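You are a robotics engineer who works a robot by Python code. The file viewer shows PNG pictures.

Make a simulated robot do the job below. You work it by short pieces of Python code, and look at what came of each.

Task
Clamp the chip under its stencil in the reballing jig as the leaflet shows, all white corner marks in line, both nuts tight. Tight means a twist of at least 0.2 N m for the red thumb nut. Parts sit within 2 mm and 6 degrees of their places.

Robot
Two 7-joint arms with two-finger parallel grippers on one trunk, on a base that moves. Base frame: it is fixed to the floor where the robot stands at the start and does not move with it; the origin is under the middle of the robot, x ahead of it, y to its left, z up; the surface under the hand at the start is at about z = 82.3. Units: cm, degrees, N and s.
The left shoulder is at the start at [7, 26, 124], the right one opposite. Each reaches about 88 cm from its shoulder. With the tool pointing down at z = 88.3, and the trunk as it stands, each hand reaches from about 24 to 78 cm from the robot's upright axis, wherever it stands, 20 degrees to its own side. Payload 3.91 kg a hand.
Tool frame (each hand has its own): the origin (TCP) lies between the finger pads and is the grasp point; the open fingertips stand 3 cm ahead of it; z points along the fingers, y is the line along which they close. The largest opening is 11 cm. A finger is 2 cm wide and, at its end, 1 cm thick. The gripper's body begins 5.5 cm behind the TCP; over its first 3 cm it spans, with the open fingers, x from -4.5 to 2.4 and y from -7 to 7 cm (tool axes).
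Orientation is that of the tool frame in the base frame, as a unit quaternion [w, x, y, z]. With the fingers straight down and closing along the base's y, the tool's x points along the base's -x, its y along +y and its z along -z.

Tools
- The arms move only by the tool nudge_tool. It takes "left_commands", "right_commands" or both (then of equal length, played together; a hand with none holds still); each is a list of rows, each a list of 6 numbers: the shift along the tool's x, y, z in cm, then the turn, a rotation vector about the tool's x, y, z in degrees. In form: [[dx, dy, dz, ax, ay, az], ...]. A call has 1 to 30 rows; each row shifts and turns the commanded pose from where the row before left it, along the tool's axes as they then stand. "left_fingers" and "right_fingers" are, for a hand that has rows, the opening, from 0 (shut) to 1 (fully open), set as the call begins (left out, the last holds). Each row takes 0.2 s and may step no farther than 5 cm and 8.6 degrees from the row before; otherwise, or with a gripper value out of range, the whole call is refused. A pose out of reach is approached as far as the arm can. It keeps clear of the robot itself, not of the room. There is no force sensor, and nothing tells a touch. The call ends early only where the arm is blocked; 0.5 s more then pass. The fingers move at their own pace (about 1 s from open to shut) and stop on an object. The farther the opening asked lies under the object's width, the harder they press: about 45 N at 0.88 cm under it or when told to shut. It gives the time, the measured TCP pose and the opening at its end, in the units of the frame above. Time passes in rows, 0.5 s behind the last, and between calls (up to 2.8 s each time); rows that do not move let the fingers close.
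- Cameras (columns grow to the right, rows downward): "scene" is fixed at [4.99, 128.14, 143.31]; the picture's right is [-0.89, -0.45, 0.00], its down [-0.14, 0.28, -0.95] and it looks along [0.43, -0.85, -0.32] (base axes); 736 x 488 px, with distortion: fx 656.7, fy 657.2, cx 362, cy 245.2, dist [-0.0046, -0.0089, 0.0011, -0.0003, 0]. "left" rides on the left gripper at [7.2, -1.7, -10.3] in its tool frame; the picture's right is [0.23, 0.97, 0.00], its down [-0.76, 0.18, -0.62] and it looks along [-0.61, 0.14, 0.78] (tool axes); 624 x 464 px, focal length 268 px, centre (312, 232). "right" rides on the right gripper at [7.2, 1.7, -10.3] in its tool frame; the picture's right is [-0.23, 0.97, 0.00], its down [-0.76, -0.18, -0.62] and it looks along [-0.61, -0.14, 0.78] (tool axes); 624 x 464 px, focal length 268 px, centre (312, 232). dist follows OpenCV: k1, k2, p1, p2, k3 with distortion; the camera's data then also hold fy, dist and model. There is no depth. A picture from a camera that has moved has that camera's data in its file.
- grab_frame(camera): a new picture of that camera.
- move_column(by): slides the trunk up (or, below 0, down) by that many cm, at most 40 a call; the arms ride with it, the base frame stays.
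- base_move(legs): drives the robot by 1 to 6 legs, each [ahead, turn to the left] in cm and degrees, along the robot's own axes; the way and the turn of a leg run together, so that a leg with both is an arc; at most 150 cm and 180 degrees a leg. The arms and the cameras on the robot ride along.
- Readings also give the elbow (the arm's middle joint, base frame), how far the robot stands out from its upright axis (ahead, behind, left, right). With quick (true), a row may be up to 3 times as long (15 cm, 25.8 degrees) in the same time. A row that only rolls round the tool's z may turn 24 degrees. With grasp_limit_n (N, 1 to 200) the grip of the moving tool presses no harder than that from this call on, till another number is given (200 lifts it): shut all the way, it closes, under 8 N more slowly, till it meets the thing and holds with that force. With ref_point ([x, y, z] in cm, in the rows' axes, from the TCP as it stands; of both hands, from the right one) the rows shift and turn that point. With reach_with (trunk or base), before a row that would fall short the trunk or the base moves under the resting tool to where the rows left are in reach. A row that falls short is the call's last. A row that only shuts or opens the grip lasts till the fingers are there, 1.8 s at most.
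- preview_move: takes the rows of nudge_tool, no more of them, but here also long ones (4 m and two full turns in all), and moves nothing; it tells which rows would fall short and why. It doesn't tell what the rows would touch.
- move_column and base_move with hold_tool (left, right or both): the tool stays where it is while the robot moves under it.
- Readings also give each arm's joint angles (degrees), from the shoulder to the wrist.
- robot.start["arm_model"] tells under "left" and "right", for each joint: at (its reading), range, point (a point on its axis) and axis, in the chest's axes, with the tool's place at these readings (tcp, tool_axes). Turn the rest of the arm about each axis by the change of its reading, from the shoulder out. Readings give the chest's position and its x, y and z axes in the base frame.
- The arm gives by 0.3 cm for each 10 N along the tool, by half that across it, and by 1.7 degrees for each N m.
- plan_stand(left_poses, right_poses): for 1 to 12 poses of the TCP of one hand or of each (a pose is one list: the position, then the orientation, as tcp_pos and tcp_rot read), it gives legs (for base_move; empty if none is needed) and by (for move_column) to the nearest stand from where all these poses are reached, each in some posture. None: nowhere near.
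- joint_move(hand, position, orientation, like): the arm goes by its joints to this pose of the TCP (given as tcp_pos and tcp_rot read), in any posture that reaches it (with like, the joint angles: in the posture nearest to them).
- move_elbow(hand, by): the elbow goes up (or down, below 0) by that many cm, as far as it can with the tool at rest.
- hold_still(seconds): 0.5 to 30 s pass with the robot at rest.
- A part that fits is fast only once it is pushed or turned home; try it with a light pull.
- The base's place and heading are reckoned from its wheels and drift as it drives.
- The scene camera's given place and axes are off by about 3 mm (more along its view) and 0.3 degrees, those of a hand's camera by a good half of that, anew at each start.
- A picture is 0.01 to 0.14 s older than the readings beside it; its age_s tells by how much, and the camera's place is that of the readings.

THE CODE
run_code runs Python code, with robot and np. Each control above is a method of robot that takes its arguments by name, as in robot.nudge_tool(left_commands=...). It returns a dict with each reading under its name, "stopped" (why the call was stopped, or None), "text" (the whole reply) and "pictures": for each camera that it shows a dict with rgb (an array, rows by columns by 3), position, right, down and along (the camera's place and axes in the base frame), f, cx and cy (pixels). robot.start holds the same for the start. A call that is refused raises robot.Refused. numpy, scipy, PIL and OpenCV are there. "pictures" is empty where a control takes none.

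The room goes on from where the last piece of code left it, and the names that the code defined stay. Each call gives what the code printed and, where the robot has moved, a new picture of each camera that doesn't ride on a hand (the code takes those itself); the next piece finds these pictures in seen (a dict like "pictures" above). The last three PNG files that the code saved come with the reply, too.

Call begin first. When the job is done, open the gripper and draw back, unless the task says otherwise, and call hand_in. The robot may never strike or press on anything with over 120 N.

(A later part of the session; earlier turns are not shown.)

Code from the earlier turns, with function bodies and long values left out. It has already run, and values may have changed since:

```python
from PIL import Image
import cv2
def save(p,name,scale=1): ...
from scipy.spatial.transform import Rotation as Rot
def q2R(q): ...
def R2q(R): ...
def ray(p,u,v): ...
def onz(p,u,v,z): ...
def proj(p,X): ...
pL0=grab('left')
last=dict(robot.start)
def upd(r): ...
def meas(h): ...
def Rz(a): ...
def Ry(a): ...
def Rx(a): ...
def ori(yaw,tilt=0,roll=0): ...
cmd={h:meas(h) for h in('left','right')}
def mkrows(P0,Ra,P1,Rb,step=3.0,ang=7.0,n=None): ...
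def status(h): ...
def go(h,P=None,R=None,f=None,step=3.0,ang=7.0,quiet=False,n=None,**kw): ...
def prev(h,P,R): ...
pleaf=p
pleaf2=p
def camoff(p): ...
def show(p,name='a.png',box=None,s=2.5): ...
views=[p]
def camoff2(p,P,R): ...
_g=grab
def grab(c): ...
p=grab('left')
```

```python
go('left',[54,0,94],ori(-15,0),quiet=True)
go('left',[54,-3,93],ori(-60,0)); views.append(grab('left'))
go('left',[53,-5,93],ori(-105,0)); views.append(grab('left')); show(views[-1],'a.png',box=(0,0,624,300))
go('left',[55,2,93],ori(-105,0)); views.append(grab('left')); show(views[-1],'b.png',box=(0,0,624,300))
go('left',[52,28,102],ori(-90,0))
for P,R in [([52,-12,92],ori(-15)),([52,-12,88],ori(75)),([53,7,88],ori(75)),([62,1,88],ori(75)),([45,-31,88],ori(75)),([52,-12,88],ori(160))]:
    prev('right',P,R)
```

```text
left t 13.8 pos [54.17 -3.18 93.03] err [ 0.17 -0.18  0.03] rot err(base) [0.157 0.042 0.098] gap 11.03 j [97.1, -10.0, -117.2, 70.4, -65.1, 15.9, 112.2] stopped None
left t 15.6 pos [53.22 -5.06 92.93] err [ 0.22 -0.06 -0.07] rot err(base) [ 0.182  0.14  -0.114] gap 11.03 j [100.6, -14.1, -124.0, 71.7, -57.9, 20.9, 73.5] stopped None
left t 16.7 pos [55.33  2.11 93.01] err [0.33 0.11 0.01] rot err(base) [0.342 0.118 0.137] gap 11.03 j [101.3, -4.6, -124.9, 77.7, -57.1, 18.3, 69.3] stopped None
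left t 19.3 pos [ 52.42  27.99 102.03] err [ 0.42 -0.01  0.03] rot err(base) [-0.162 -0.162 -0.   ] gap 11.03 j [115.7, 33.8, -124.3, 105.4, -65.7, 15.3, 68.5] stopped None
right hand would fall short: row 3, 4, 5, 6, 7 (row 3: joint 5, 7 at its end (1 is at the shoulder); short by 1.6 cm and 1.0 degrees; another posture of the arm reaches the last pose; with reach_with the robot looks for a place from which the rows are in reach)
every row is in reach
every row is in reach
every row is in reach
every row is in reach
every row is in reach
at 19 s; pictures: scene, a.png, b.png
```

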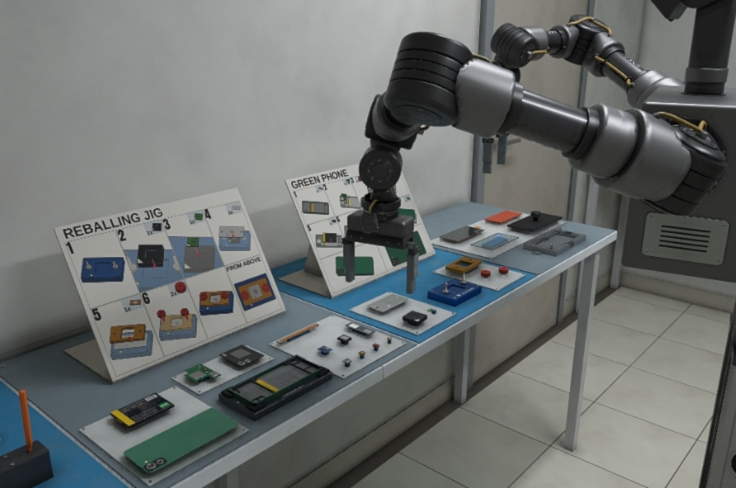

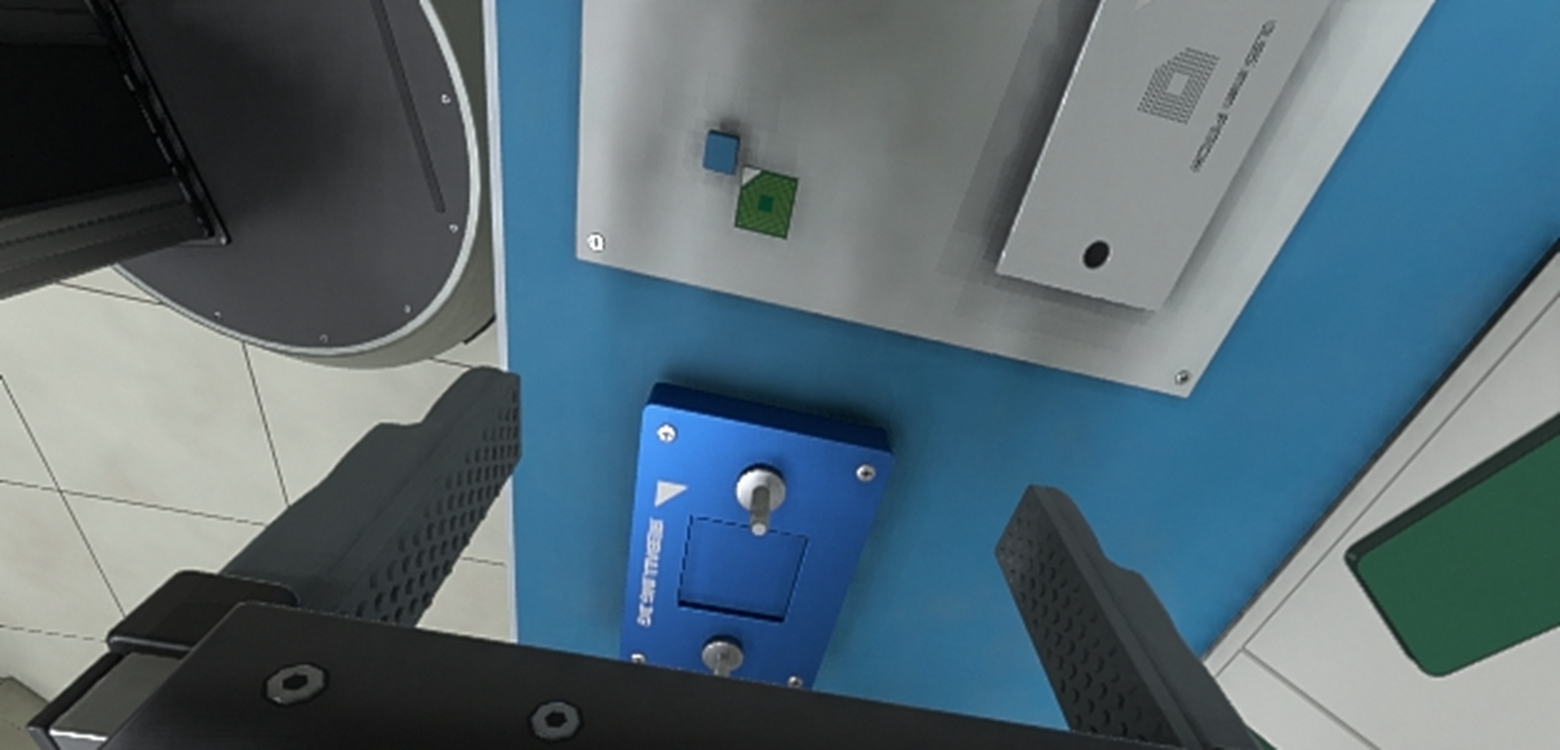

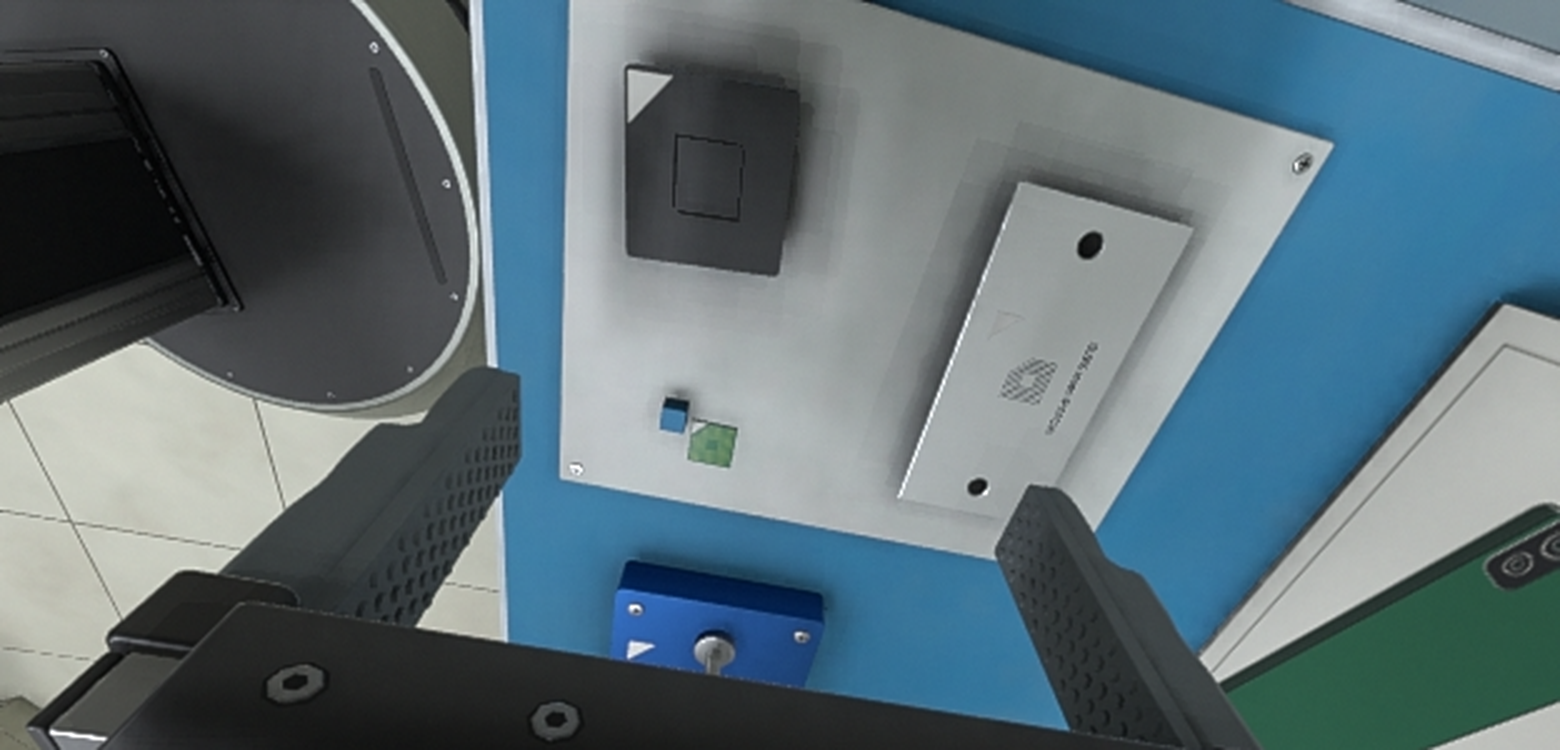

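```python
rv=[]
def gv(P,R,**k):
    go('right',P,R,**k); p=grab('right'); rv.append(p); return p
gv([50,-27,95],ori(20))
gv([51,-27,92],ori(75))
gv([51.5,-12.5,92],ori(75))
gv([53,-4,92],ori(75))
gv([55,4,92],ori(75))
gv([54,-8,93],ori(30))
gv([52,-10,93],ori(120))
gv([50,-9,93],ori(165))
gv([51.5,-12.5,98],ori(75))
def mosaic(ps,name,box=(0,0,624,290),s=1.3,cols=2):
    w,h=int((box[2]-box[0])*s),int((box[3]-box[1])*s)
    M=Image.new('RGB',(w*cols,h*((len(ps)+cols-1)//cols)))
    for i,p in enumerate(ps): M.paste(Image.fromarray(p['rgb']).crop(box).resize((w,h),Image.LANCZOS),(w*(i%cols),h*(i//cols)))
    M.save(name)
mosaic(rv[:4],'a.png'); mosaic(rv[4:],'b.png')
for p in rv: print(camoff2(p,*p['cmd']))
```

```text
right t 21.2 pos [ 50.14 -27.09  94.82] err [ 0.14 -0.09 -0.18] rot err(base) [-0.173  0.319  0.036] gap 10.98 j [105.4, 34.7, -121.3, 108.1, -65.3, 5.4, 141.1] stopped None
right t 23.2 pos [ 50.85 -27.27  91.84] err [-0.15 -0.27 -0.16] rot err(base) [-0.14   0.182  0.046] gap 10.98 j [103.3, 32.8, -125.0, 104.6, -60.7, 4.3, 84.3] stopped None
right t 24.7 pos [ 51.53 -12.57  92.07] err [ 0.03 -0.07  0.07] rot err(base) [-0.161  0.021  0.046] gap 10.98 j [99.7, 13.9, -118.2, 98.0, -63.3, 5.7, 98.1] stopped None
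right t 25.8 pos [52.83 -4.02 91.82] err [-0.17 -0.02 -0.18] rot err(base) [-0.161  0.021  0.046] gap 10.98 j [98.6, 1.5, -117.0, 85.7, -64.0, 10.5, 99.7] stopped None
right t 27.0 pos [54.95  3.92 91.95] err [-0.05 -0.08 -0.05] rot err(base) [-0.091 -0.07  -0.114] gap 10.98 j [96.8, -11.8, -117.3, 66.5, -65.8, 17.1, 95.4] stopped None
right t 29.0 pos [54.21 -8.06 92.83] err [ 0.21 -0.06 -0.17] rot err(base) [-0.362  0.022  0.018] gap 10.98 j [96.7, 7.5, -112.6, 86.5, -69.0, 7.8, 139.1] stopped None
right t 32.0 pos [ 51.97 -10.02  92.81] err [-0.03 -0.02 -0.19] rot err(base) [-0.115 -0.198  0.155] gap 10.98 j [104.5, 8.0, -125.4, 96.6, -55.5, 10.5, 57.3] stopped None
right t 33.9 pos [50.03 -9.01 92.79] err [ 0.03 -0.01 -0.21] rot err(base) [ 0.     0.    -0.061] gap 10.98 j [106.6, 6.2, -127.4, 100.8, -52.4, 9.9, 17.4] stopped None
right t 36.9 pos [ 51.49 -12.59  97.87] err [-0.01 -0.09 -0.13] rot err(base) [0.    0.    0.046] gap 10.98 j [105.8, 15.1, -115.4, 101.1, -66.5, 11.0, 99.9] stopped None
(array([  7.021,   1.47 , -10.34 ]), array([-27.114, -34.384,  98.824]))
(array([  7.32 ,   1.662, -10.28 ]), array([-27.354, -34.199,  98.696]))
(array([  7.249,   1.515, -10.48 ]), array([-27.159, -34.674,  98.782]))
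(array([  7.226,   1.584, -10.47 ]), array([-27.223, -34.539,  98.835]))
(array([  7.41 ,   1.576, -10.36 ]), array([-27.331, -34.646,  98.702]))
(array([  7.118,   1.592, -10.23 ]), array([-26.995, -34.741,  98.622]))
(array([  7.204,   1.642, -10.23 ]), array([-27.14 , -34.452,  98.761]))
(array([  7.412,   1.658, -10.31 ]), array([-27.411, -34.395,  98.715]))
(array([  7.387,   1.644, -10.23 ]), array([-27.268, -34.48 ,  98.741]))
at 37 s; pictures: scene, a.png, b.png
```

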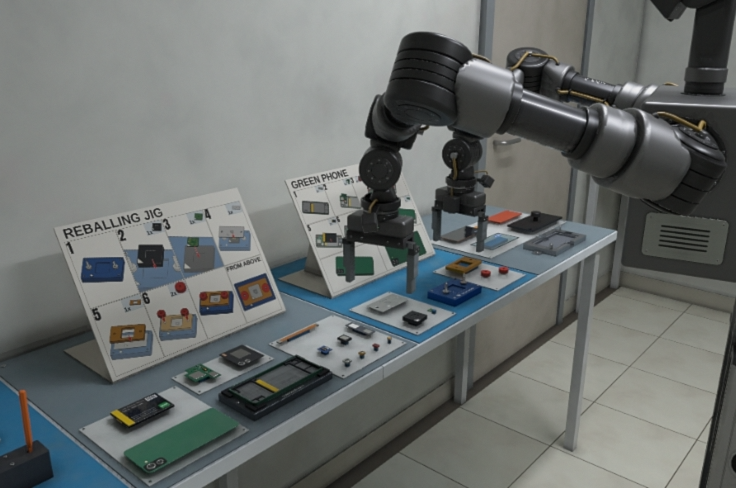

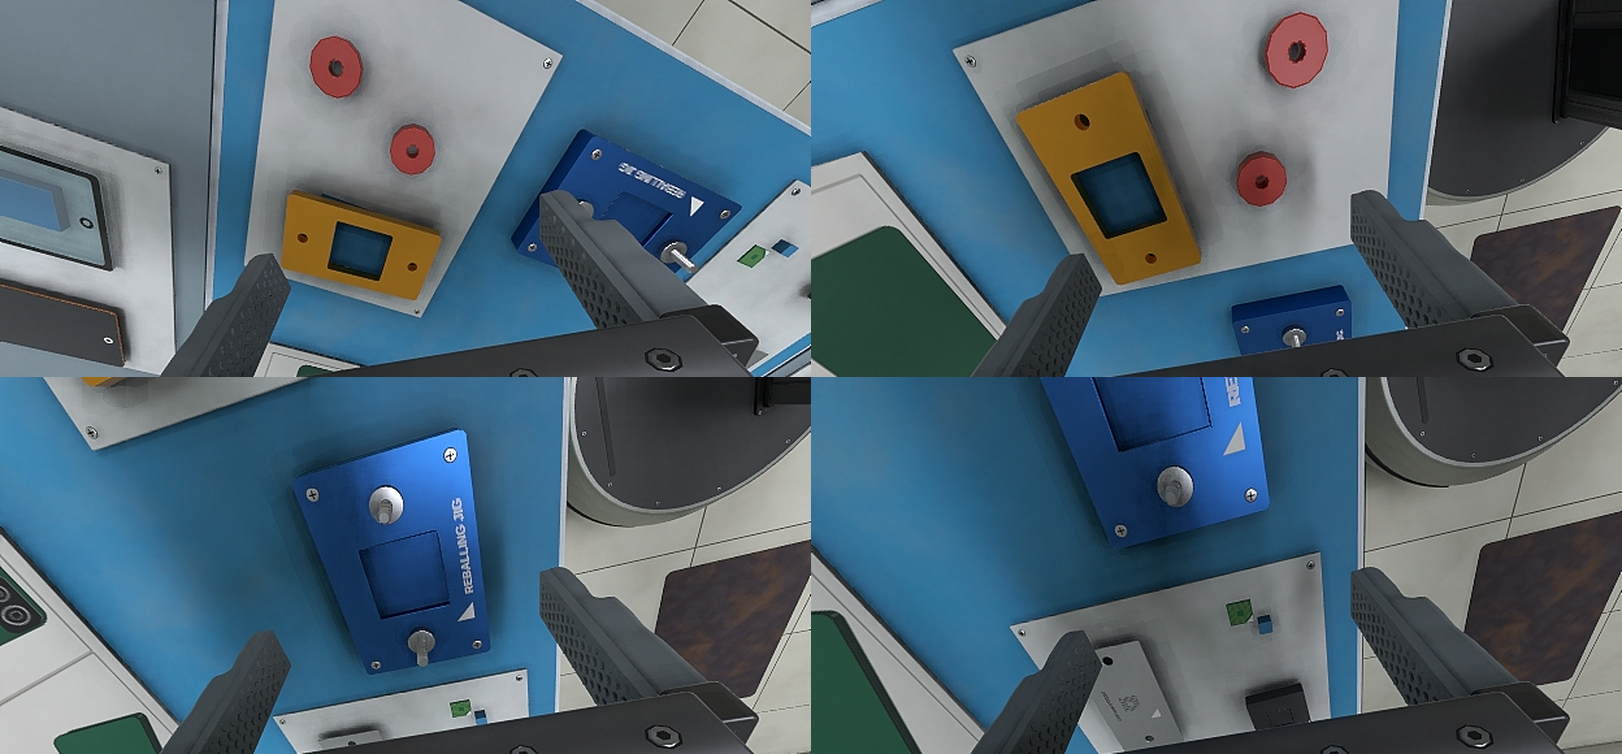

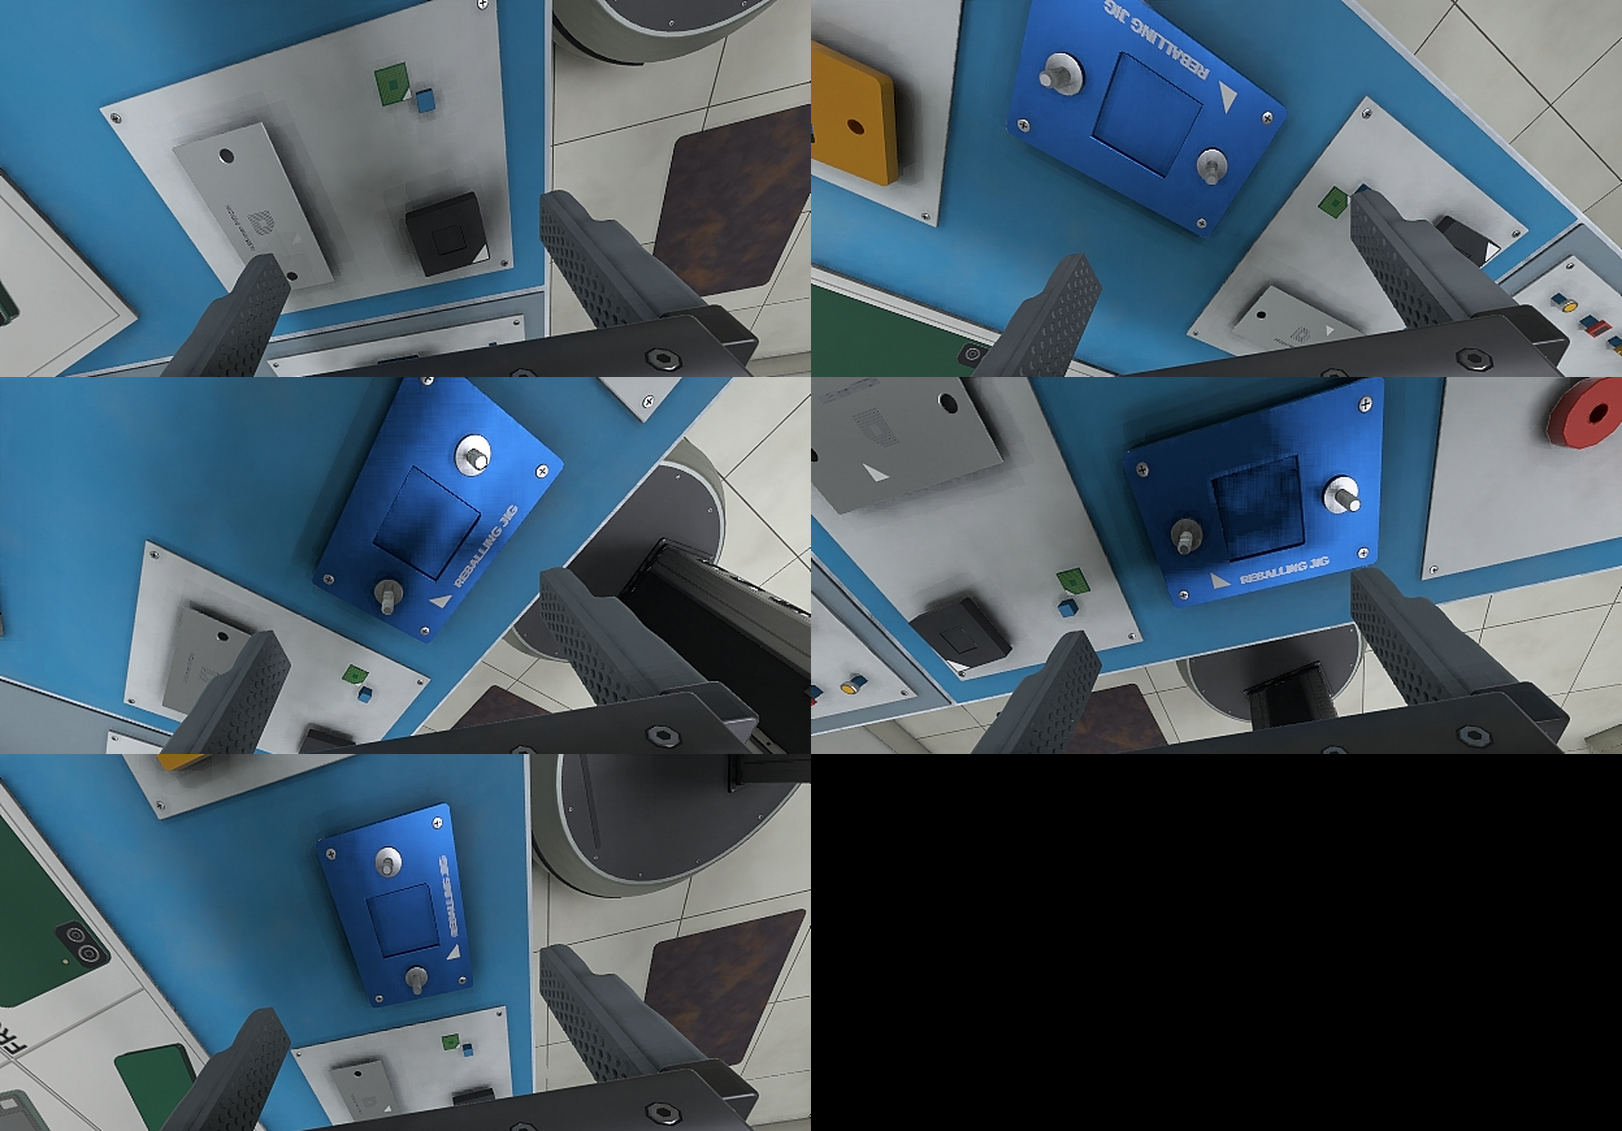

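```python
from scipy.optimize import least_squares
picks={0:dict(jNR=(597,154),jNL=(725,214),jFR=(532,247),bNL=(547,63),bFL=(417,312),aNR=(796,191)),
1:dict(bFR=(970,61),jFR=(1244,329),jNR=(1340,312)),
2:dict(jFR=(313,495),jNR=(450,455),jFL=(376,665),jNL=(477,645),bFL=(92,432),aNR=(519,678),aFR=(281,721)),
3:dict(jFL=(1120,531),jNL=(1251,495),aNR=(1310,565),aFR=(1022,633)),
4:dict(aFR=(116,118),aNR=(482,3),aNL=(504,263)),
5:dict(jFR=(1023,125),jNL=(1267,118),jFL=(1201,223),bFL=(925,216),aNR=(1367,113),aNL=(1516,233),aFR=(1195,334)),
6:dict(jNR=(542,471),jFL=(329,579),jNL=(425,631),bNL=(648,401),aFR=(154,554),aNR=(419,683),aFL=(131,701)),
7:dict(jFR=(1365,404),jFL=(1142,469),jNR=(1363,553),jNL=(1184,595),bNL=(1434,570),aNR=(1133,636),aNL=(961,673)),
8:dict(jFR=(331,854),jNR=(437,823),jFL=(379,999),jNL=(462,980),bFL=(160,805),aNR=(499,1014),aFR=(298,1054))}
obs=[]
for i,d in picks.items():
    for n,(u,v) in d.items():
        if n=='bFR': continue
        obs.append((i,n,((u%811)+.5)/1.3,((v%377)+.5)/1.3))
names=sorted({o[1] for o in obs})
def camR(p): 
    M=np.stack([p['right'],p['down'],p['along']],1); U,S,V=np.linalg.svd(M); return U@V
mount={}
for h,vs in (('right',rv),('left',views)):
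    o=np.mean([camoff2(p,*p['cmd'])[0] for p in vs],0); r_=np.mean([camoff2(p,*p['cmd'])[1] for p in vs],0)
    mount[h]=(o,Rot.from_rotvec(r_,degrees=True).as_matrix())
mount0=dict(mount)
def pj(C,Rc,X,f=267.6):
    d=(np.atleast_2d(X)-C)@Rc
    return np.stack([312+f*d[:,0]/d[:,2],232+f*d[:,1]/d[:,2]],-1)
X0={}
for i,n,u,v in obs: X0.setdefault(n,onz(rv[i],u,v,84 if n[0]=='j' else 82.5))
def rvm(x): return Rot.from_rotvec(x,degrees=True).as_matrix()
def res(x):
    mo=mount0['right'][0]+x[:3]; mR=mount0['right'][1]@rvm(x[3:6])
    X={n:x[6+3*k:9+3*k] for k,n in enumerate(names)}; b=6+3*len(names)
    out=list(x[:3]/0.15)+list(x[3:6]/0.25)
    cams=[]
    for i,p in enumerate(rv):
        e=x[b+6*i:b+6*i+6]; P=p['cmd'][0]+e[:3]; R=rvm(e[3:])@p['cmd'][1]
        cams.append((P+R@mo,R@mR)); out+=list(e[:3]/0.06)+list(e[3:]/0.15)
    for i,n,u,v in obs: out+=list((pj(*cams[i],X[n])[0]-[u,v])/0.5)
    return np.array(out)
x0=np.r_[np.zeros(6),np.concatenate([X0[n] for n in names]),np.zeros(6*len(rv))]
sol=least_squares(res,x0)
x=sol.x; print('mount',x[:6],mount0['right'][0]+x[:3]); XL={n:x[6+3*k:9+3*k] for k,n in enumerate(names)}
for n in names: print(n,XL[n])
print(x[6+3*len(names):].reshape(-1,6)); print('rms px',np.sqrt(np.mean(sol.fun[-2*len(obs):]**2))*.5)
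d=XL['jFL']+XL['jNL']-XL['jFR']-XL['jNR']; print('jig angle',np.degrees(np.arctan2(-d[0],d[1])))
d=XL['aFR']-XL['aNR']; print('tray angle',np.degrees(np.arctan2(d[1],d[0])))
```

```text
mount [-0.248  0.092  0.003  0.293  0.045  0.082] [  7.013   1.686 -10.323]
aFL [71.892 10.804 79.543]
aFR [66.099 -6.079 82.857]
aNL [51.526 11.488 82.86 ]
aNR [48.224 -1.535 82.95 ]
bFL [ 61.211 -24.732  83.022]
bNL [ 43.457 -20.233  83.009]
jFL [55.931 -8.29  84.567]
jFR [ 53.448 -17.988  84.583]
jNL [49.69  -6.727 84.616]
jNR [ 47.225 -16.409  84.601]
[[ 0.052 -0.048 -0.025 -0.048 -0.008 -0.114]
 [-0.072  0.01  -0.02  -0.013  0.056  0.081]
 [ 0.069 -0.001  0.091 -0.006 -0.092  0.014]
 [-0.01   0.     0.014  0.022  0.007 -0.088]
 [-0.045  0.004  0.077 -0.002  0.037  0.   ]
 [ 0.055  0.014 -0.063 -0.07  -0.03  -0.011]
 [-0.015  0.033 -0.005 -0.04   0.005  0.018]
 [ 0.04   0.017 -0.021 -0.039 -0.039  0.034]
 [-0.073 -0.029 -0.048 -0.013  0.108  0.034]]
rms px 0.27879835120136265
jig angle -14.322464035733994
tray angle -14.262141387588127
at 37 s; pictures: none, as the robot has not moved
```

```python
mount['right']=(mount0['right'][0]+x[:3],mount0['right'][1]@rvm(x[3:6]))
E=x[6+3*len(names):].reshape(-1,6)
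def setcam(p,e=np.zeros(6)):
    mo,mR=mount[p['hand']]; P=p['cmd'][0]+e[:3]; R=rvm(e[3:])@p['cmd'][1]
    p['C']=P+R@mo; p['Rc']=R@mR; p['e']=np.array(e); p['P']=P; p['Rt']=R
for p,e in zip(rv,E): setcam(p,e)
for p in views: setcam(p)
TH=-14.3; O=np.array([51.573,-12.353,0]); RT=Rz(TH)
def W(a,b=None,z=None):
    X=np.array(a,float) if b is None else np.array([a,b,z],float)
    return X@RT.T+O
def T(X): return (np.array(X,float)-O)@RT
from PIL import ImageDraw
def ortho(p,a0,a1,b0,b1,z,s=60,grid=True):
    # picture: up=+a, left=+b
    A,B=np.meshgrid(a1-(np.arange(int((a1-a0)*s))+.5)/s,b1-(np.arange(int((b1-b0)*s))+.5)/s,indexing='ij')
    uv=pj(p['C'],p['Rc'],W(np.stack([A.ravel(),B.ravel(),np.full(A.size,z)],1)))-.5
    im=cv2.remap(p['rgb'],uv[:,0].reshape(A.shape).astype('f4'),uv[:,1].reshape(A.shape).astype('f4'),cv2.INTER_CUBIC)
    im=Image.fromarray(im)
    if grid:
        d=ImageDraw.Draw(im)
        for a in range(int(np.ceil(a0)),int(np.floor(a1))+1):
            d.text((2,(a1-a)*s-10),str(a),fill=(255,255,0))
            for b in range(int(np.ceil(b0)),int(np.floor(b1))+1):
                u,v=(b1-b)*s,(a1-a)*s; d.line([u-3,v,u+3,v],fill=(255,0,255)); d.line([u,v-3,u,v+3],fill=(255,0,255))
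        for b in range(int(np.ceil(b0)),int(np.floor(b1))+1): d.text(((b1-b)*s+2,2),str(b),fill=(255,255,0))
    return im
def tile(ims,name,cols=2):
    w=max(i.width for i in ims);h=max(i.height for i in ims)
    M=Image.new('RGB',(w*cols,h*((len(ims)+cols-1)//cols)))
    for i,im in enumerate(ims): M.paste(im,(w*(i%cols),h*(i//cols)))
    M.save(name)
tile([ortho(rv[i],-4.5,4.5,-6.5,6.5,84.55) for i in (2,5,6,7)],'a.png')
tile([ortho(p,-8,14,8,25,82.8,45) for p in (rv[4],views[1])],'b.png')
tile([ortho(p,-9,14,-25,-8,84,45) for p in (rv[0],rv[1])],'c.png')
```

```text
at 37 s; pictures: a.png, b.png, c.png
```

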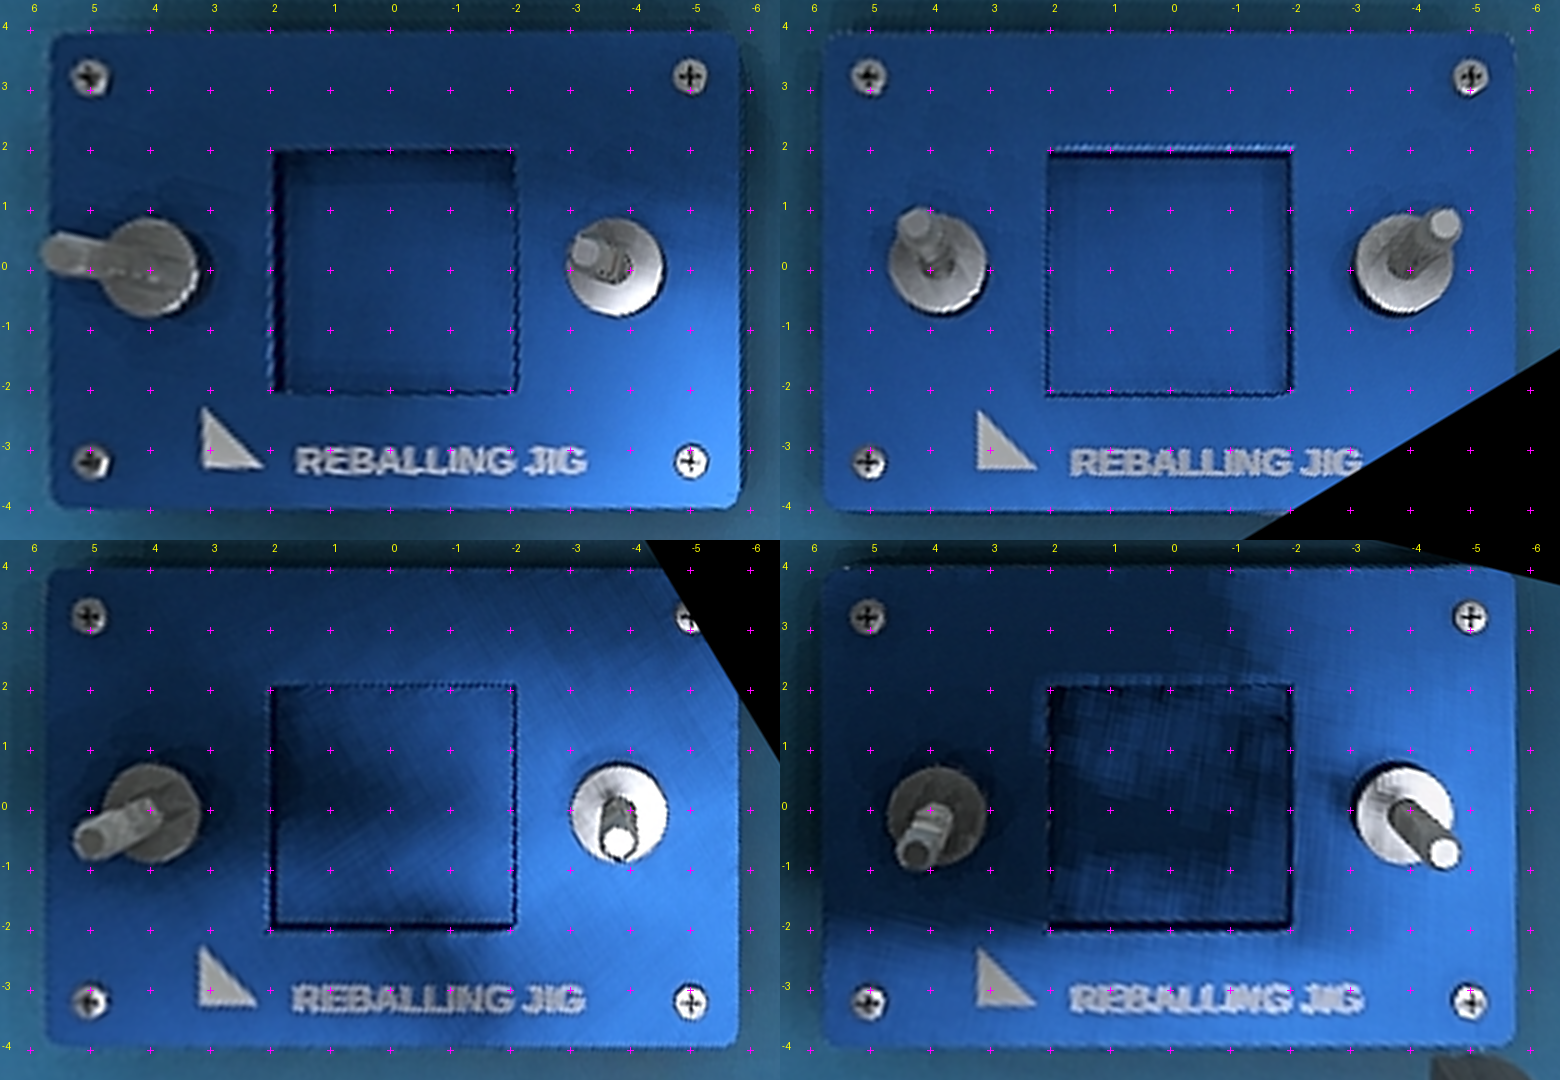

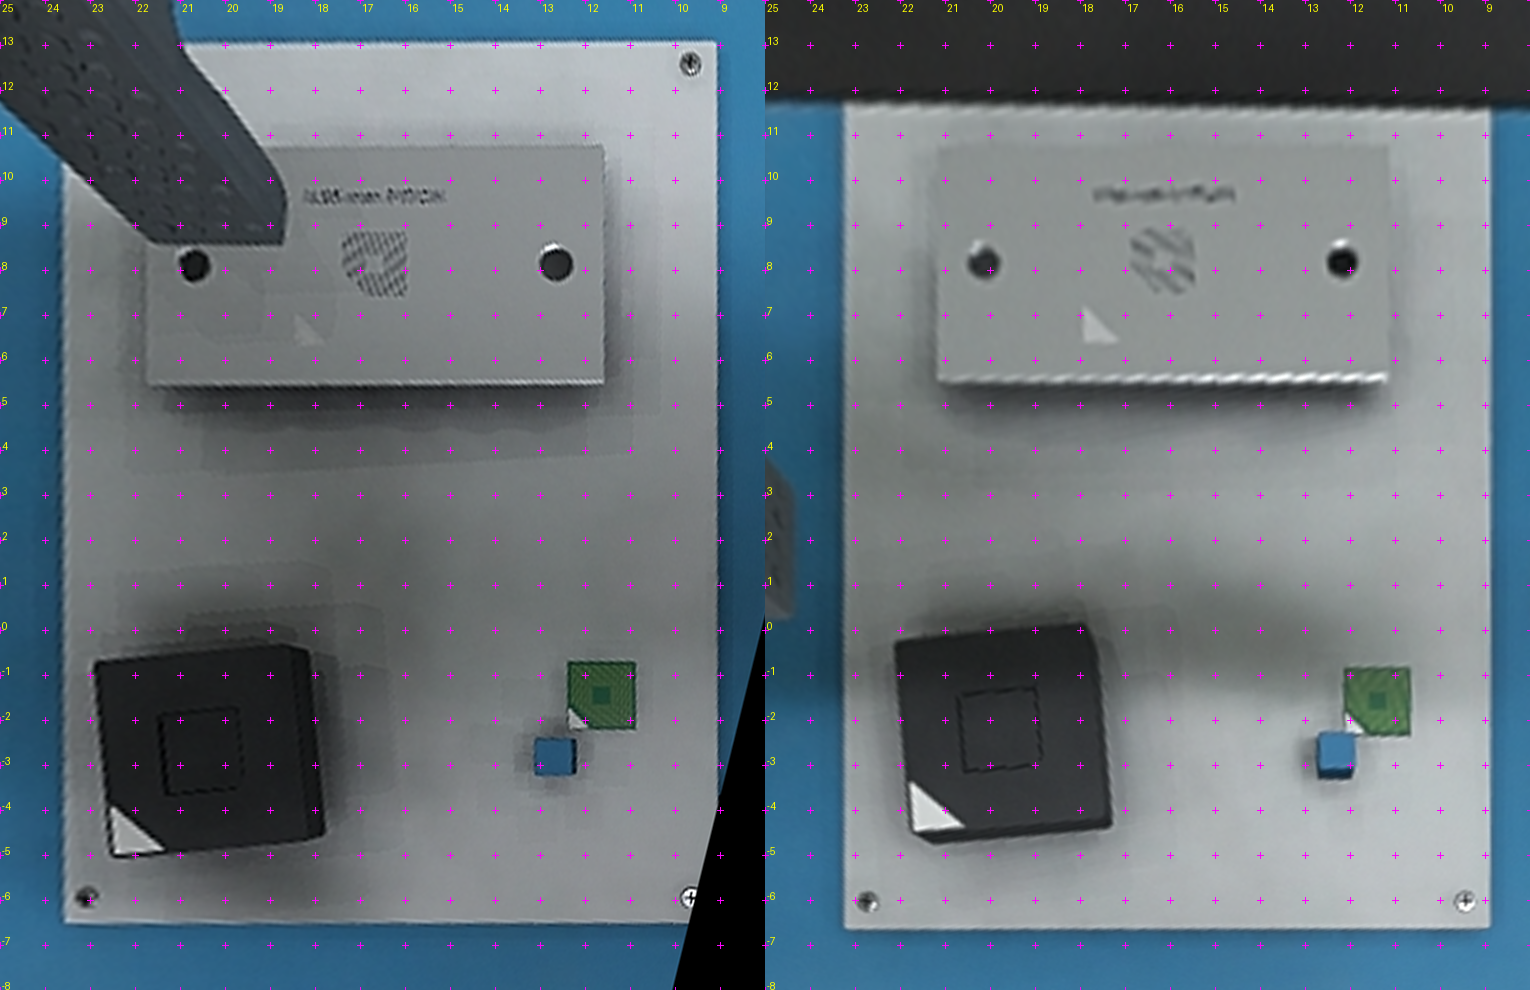

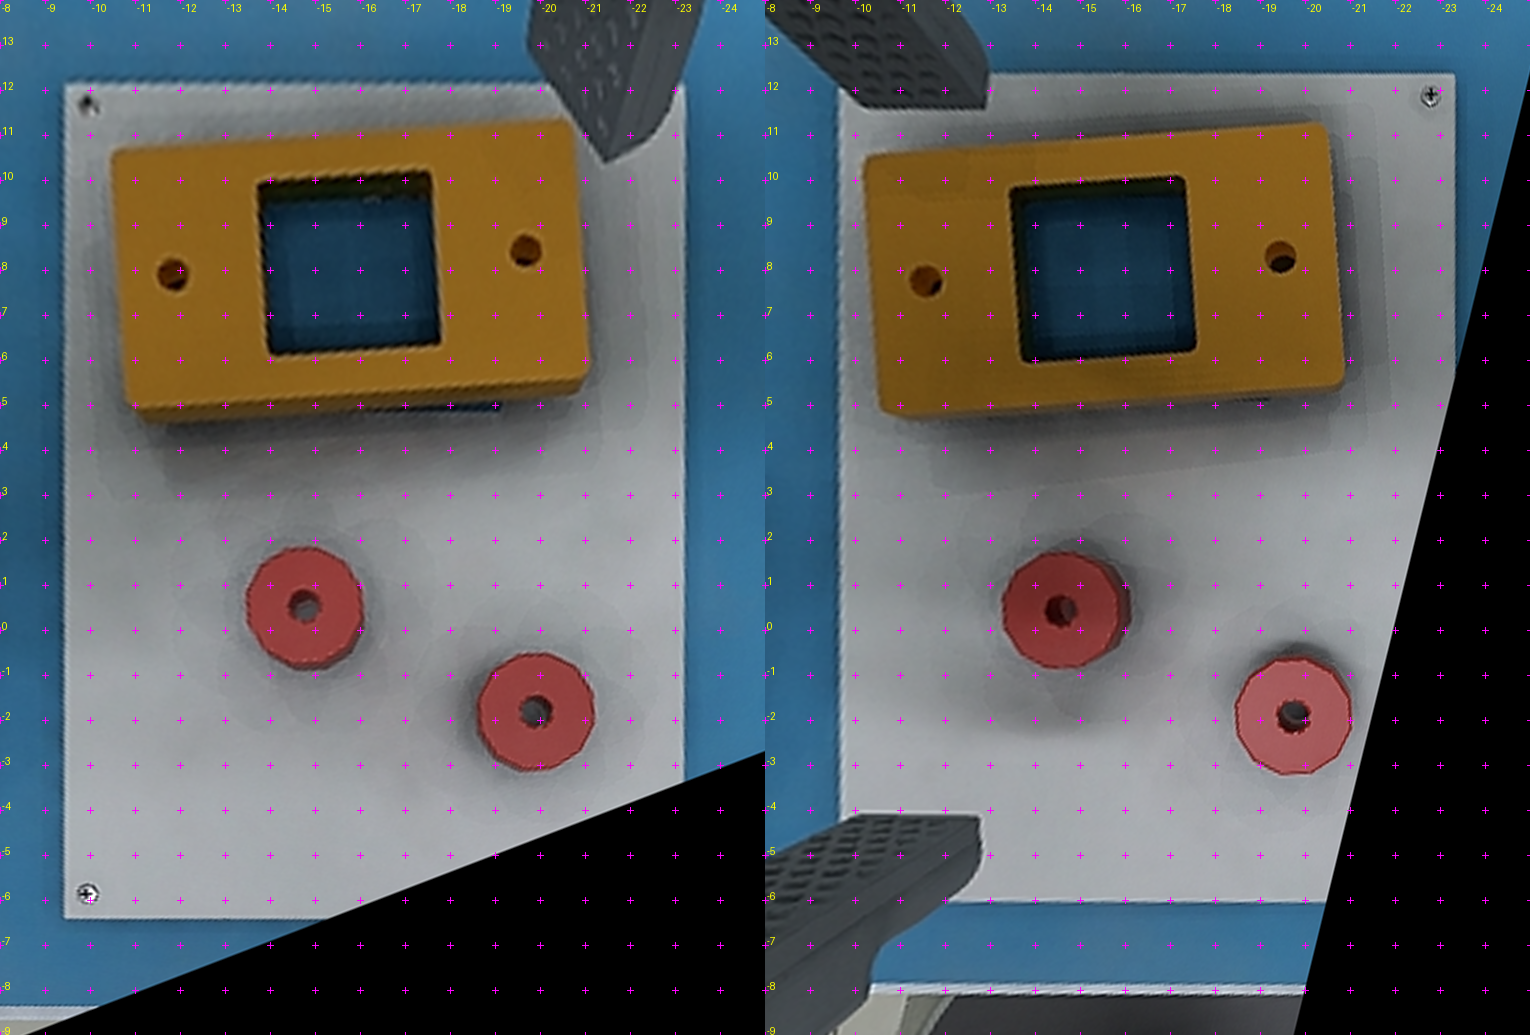

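```python
from scipy.ndimage import map_coordinates, gaussian_filter1d
def rot2(th): t=np.radians(th); return np.array([[np.cos(t),-np.sin(t)],[np.sin(t),np.cos(t)]])
def g_poly(V,z,n,trim=0.12):
    V=np.array(V,float); c=V.mean(0); P=[];N=[]
    for i in range(len(V)):
        A,B=V[i],V[(i+1)%len(V)]; t=(B-A)/np.linalg.norm(B-A); nn=np.array([t[1],-t[0]])
        if nn@((A+B)/2-c)<0: nn=-nn
        s=np.linspace(trim,1-trim,n)[:,None]; P.append(A+(B-A)*s); N.append(np.tile(nn,(n,1)))
    P=np.vstack(P);N=np.vstack(N)
    return np.c_[P,np.full(len(P),z)],np.c_[N,np.zeros(len(N))]
def g_rect(a,b,z,th,la,lb,n=10,trim=0.12):
    V=np.array([[1,1],[1,-1],[-1,-1],[-1,1]])*[la/2,lb/2]@rot2(th).T+[a,b]
    return g_poly(V,z,n,trim)
def g_circ(a,b,z,r,n=12):
    t=np.arange(n)*2*np.pi/n; N=np.c_[np.cos(t),np.sin(t),np.zeros(n)]
    return N*r+[a,b,z],N
def chan(p,c):
    k='ch_'+c
    if k not in p:
        I=p['rgb'].astype(float); R_,G,B=I[...,0],I[...,1],I[...,2]
        p[k]={'R':R_,'L':I.mean(2),'-L':-I.mean(2),'G':2*(G-(R_+B)/2),'O':R_-B,'-O':B-R_,'RED':R_-G,'-RED':G-R_,'J':150*np.log((B+8)/(G+8)),'-B':-B}[c]
    return p[k]
# mask of the gripper body (pixels below its edge); fingers are masked from their geometry
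def toolmask(p,uv):
    u,v=uv[:,0],uv[:,1]
    if p['hand']=='right': ok=v<(302-(u-100)*0.1437)-4
    else: ok=v<(241+(u-98)*0.1517)-4
    ok&=(u>4)&(u<620)&(v>4)
    mo,mR=mount[p['hand']]; g=p['gap']/2
    for s in(1,-1):
        pts=np.array([[x_,s*(g+y_),z_] for x_ in(-1.1,1.1) for y_,z_ in((-.05,3.1),(1.0,3.1),(-.05,-5.5),(2.3,-5.5),(1.7,0.5))])
        hull=cv2.convexHull(pj(mo,mR,pts).astype('f4'))
        ok&=np.array([cv2.pointPolygonTest(hull,(float(a),float(b)),True)<-2 for a,b in uv])
    return ok
def search(p,X,N,c,w=3.0,thr=6,back=False,mask=True):
    Xw=W(X); Nw=N@RT.T; Tw=np.cross([0,0,1],Nw) if np.abs(N[:,2]).max()<.5 else None
    uv=pj(p['C'],p['Rc'],Xw); t=pj(p['C'],p['Rc'],Xw+.01*Tw)-uv; t/=np.linalg.norm(t,axis=1)[:,None]
    n=np.c_[t[:,1],-t[:,0]]; n*=np.sign(((pj(p['C'],p['Rc'],Xw+.01*Nw)-uv)*n).sum(1))[:,None]
    ok=((Xw-p['C'])@p['Rc'][:,2]>2)&(toolmask(p,uv) if mask else (uv[:,0]>4)&(uv[:,0]<620)&(uv[:,1]>4))
    if back: ok&=(((p['C']-Xw)*Nw).sum(1)*back<0)
    s=np.arange(-w-1.5,w+1.51,.25); I=chan(p,c); prof=0
    for k in(-1,-.5,0,.5,1):
        q=uv[:,None,:]+s[None,:,None]*n[:,None,:]+k*t[:,None,:]-.5
        prof=prof+map_coordinates(I,[q[...,1],q[...,0]],order=1,mode='nearest')/5
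    g=-gaussian_filter1d(prof,2.4,axis=1,order=1)*4
    gi=g.copy(); gi[:,np.abs(s)>w]=-1e9
    j=gi.argmax(1); r=np.arange(len(j)); g0,g1,g2=g[r,j-1],g[r,j],g[r,j+1]
    ok&=(g1>thr)&(g1>=g0)&(g1>=g2)
    d=s[j]+.25*np.clip(.5*(g0-g2)/np.minimum(g0-2*g1+g2,-1e-6),-1,1)
    idx=np.where(ok)[0]
    return idx,(uv+n*d[:,None])[idx],n[idx]
M=dict(jz=84.55,sa=3.21,sb=5.0,sr=.3,t0a=-3.3,t0b=3.15,tl=1.0,cz=85.1,cr=.8,c1a=0,c1b=3.8,c2a=0,c2b=-3.8,ja=0,jb=0,jt=0,jla=7.95,jlb=11.5,
  tz=82.8,Aa=3.28,Ab=16.3,Ala=19.55,Alb=14.45,At=0,Ba=2.95,Bb=-16.35,Bla=18.6,Blb=13.75,Bt=0,sz=84.58)
def jx(m,g):
    X,N=g; R=Rz(m['jt']); return X@R.T+[m['ja'],m['jb'],0],N@R.T
F={}
for nm,(i,j) in dict(s1=(1,1),s2=(1,-1),s3=(-1,1),s4=(-1,-1)).items():
    F[nm]=(lambda m,i=i,j=j: jx(m,g_circ(i*m['sa'],j*m['sb'],m['sz'],m['sr'],12)),'R',0)
F['tri']=(lambda m: jx(m,g_poly([[m['t0a'],m['t0b']],[m['t0a']+m['tl'],m['t0b']],[m['t0a'],m['t0b']-m['tl']]],m['jz'],5,.25)),'R',0)
F['c1']=(lambda m: g_circ(m['c1a'],m['c1b'],m['cz'],m['cr'],20),'R',1)
F['c2']=(lambda m: g_circ(m['c2a'],m['c2b'],m['cz'],m['cr'],20),'R',1)
F['jig']=(lambda m: jx(m,g_rect(0,0,m['jz'],0,m['jla'],m['jlb'],12)),'J',1)
F['A']=(lambda m: g_rect(m['Aa'],m['Ab'],m['tz'],m['At'],m['Ala'],m['Alb'],20,.03),'R',0)
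F['B']=(lambda m: g_rect(m['Ba'],m['Bb'],m['tz'],m['Bt'],m['Bla'],m['Blb'],20,.03),'R',0)
def fit(ps,feats,free,cams=False,mounts=(),ws=(3,2,1.5),m=None,sig=(.06,.15),verbose=True,prior={},thr=6,mask=True):
    m=M if m is None else m
    for w in ws:
        ob=[]
        for i,p in enumerate(ps):
            for f in feats:
                X,N=F[f][0](m); idx,uv,n=search(p,X,N,F[f][1],w,thr,F[f][2],mask)
                if len(idx): ob.append((i,f,idx,uv,n))
        nf=len(free); nm=6*len(mounts)
        def dm(h): return np.r_[mount[h][0]-mount0[h][0],Rot.from_matrix(mount0[h][1].T@mount[h][1]).as_rotvec(degrees=True)]
        x0=np.concatenate([[m[k] for k in free]]+[dm(h) for h in mounts]+([p['e'] for p in ps] if cams else []))
        def rs(x,split=False):
            mm=dict(m); mm.update(zip(free,x[:nf])); mt=dict(mount); out=[]
            for k,h in enumerate(mounts):
                d=x[nf+6*k:nf+6*k+6]; mt[h]=(mount0[h][0]+d[:3],mount0[h][1]@rvm(d[3:])); out+=[d[:3]/.15,d[3:]/.25]
            for k,(v,s_) in prior.items(): out.append([(mm[k]-v)/s_])
            cs=[]
            for i,p in enumerate(ps):
                if cams:
                    e=x[nf+nm+6*i:nf+nm+6*i+6]; R=rvm(e[3:])@p['cmd'][1]; mo,mR=mt[p['hand']]
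                    cs.append((p['cmd'][0]+e[:3]+R@mo,R@mR)); out+=[e[:3]/sig[0],e[3:]/sig[1]]
                else: cs.append((p['C'],p['Rc']))
            G={f:W(F[f][0](mm)[0]) for f in feats}
            rr=[((pj(*cs[i],G[f][idx])-uv)*n).sum(1) for i,f,idx,uv,n in ob]
            if split: return rr
            r=np.concatenate(rr); r=np.sign(r)*np.sqrt(np.log1p((r/.4)**2))*.4/.5
            return np.concatenate(out+[r])
        s=least_squares(rs,x0,max_nfev=15,x_scale='jac'); x=s.x
        m.update(zip(free,map(float,x[:nf])))
        for k,h in enumerate(mounts):
            d=x[nf+6*k:nf+6*k+6]; mount[h]=(mount0[h][0]+d[:3],mount0[h][1]@rvm(d[3:]))
        if cams:
            for i,p in enumerate(ps): setcam(p,x[nf+nm+6*i:nf+nm+6*i+6])
    if verbose:
        rr=rs(x,True); 
        print({f:(sum(len(r) for r,o in zip(rr,ob) if o[1]==f),round(float(np.median(np.abs(np.concatenate([r for r,o in zip(rr,ob) if o[1]==f]+[[0]])))),2)) for f in feats})
        if nf:
            sd=np.sqrt(np.abs(np.diag(np.linalg.pinv(s.jac.T@s.jac))))
            print(' '.join('%s=%.3f(%.3f)'%(k,m[k],sd[i]) for i,k in enumerate(free)))
    return m
def overlay(p,feats,box=None,s=3,m=None,extra=None):
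    m=M if m is None else m
    if box is None: box=(0,0,624,300)
    im=Image.fromarray(p['rgb']).crop(box); im=im.resize((int(im.width*s),int(im.height*s)),Image.BICUBIC); d=ImageDraw.Draw(im)
    pts=[W(F[f][0](m)[0]) for f in feats]+([extra] if extra is not None else [])
    for X in pts:
        for u,v in (pj(p['C'],p['Rc'],X)-box[:2])*s: d.ellipse([u-1,v-1,u+1,v+1],fill=(255,0,255))
    return im
LM=['s1','s2','s3','s4','tri','c1','c2','jig','A','B']
import time; t0=time.time()
allfree=[k for k in M]
fit(rv,LM,allfree,cams=True,mounts=['right'],ws=(4,2.5,1.5))
print(time.time()-t0, mount['right'][0]); print(np.array([p['e'] for p in rv]))
tile([overlay(rv[i],LM,s=2.4) for i in(2,5)],'a.png',1)
```

```text
{'s1': (72, 0.18), 's2': (74, 0.18), 's3': (84, 0.17), 's4': (72, 0.27), 'tri': (105, 0.09), 'c1': (60, 0.16), 'c2': (51, 0.15), 'jig': (217, 0.25), 'A': (322, 0.06), 'B': (67, 0.06)}
jz=84.457(0.159) sa=3.207(0.009) sb=5.002(0.013) sr=0.272(0.003) t0a=-3.313(0.011) t0b=3.213(0.012) tl=1.007(0.013) cz=85.059(0.161) cr=0.776(0.007) c1a=0.009(0.036) c1b=3.818(0.036) c2a=0.009(0.035) c2b=-3.793(0.035) ja=0.006(0.034) jb=0.010(0.034) jt=0.004(0.127) jla=8.156(0.023) jlb=11.696(0.032) tz=82.936(0.161) Aa=3.253(0.053) Ab=16.279(0.060) Ala=19.481(0.053) Alb=14.489(0.046) At=0.006(0.129) Ba=2.771(0.057) Bb=-16.583(0.051) Bla=18.497(0.067) Blb=13.809(0.046) Bt=-0.067(0.150) sz=84.628(0.159)
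13.934155464172363 [  7.047   1.686 -10.324]
[[ 0.064 -0.038 -0.027 -0.026 -0.071  0.005]
 [-0.077 -0.034 -0.    -0.04   0.082  0.058]
 [ 0.077  0.018  0.128  0.008 -0.005 -0.041]
 [-0.002  0.017  0.006 -0.019  0.001 -0.02 ]
 [-0.046 -0.035  0.1    0.021  0.032 -0.056]
 [ 0.048  0.023 -0.048 -0.153 -0.027 -0.021]
 [-0.03   0.051 -0.029  0.01  -0.01   0.033]
 [ 0.044  0.021 -0.071 -0.049  0.02  -0.018]
 [-0.078 -0.023 -0.058 -0.015  0.098  0.025]]
at 37 s; pictures: a.png
```

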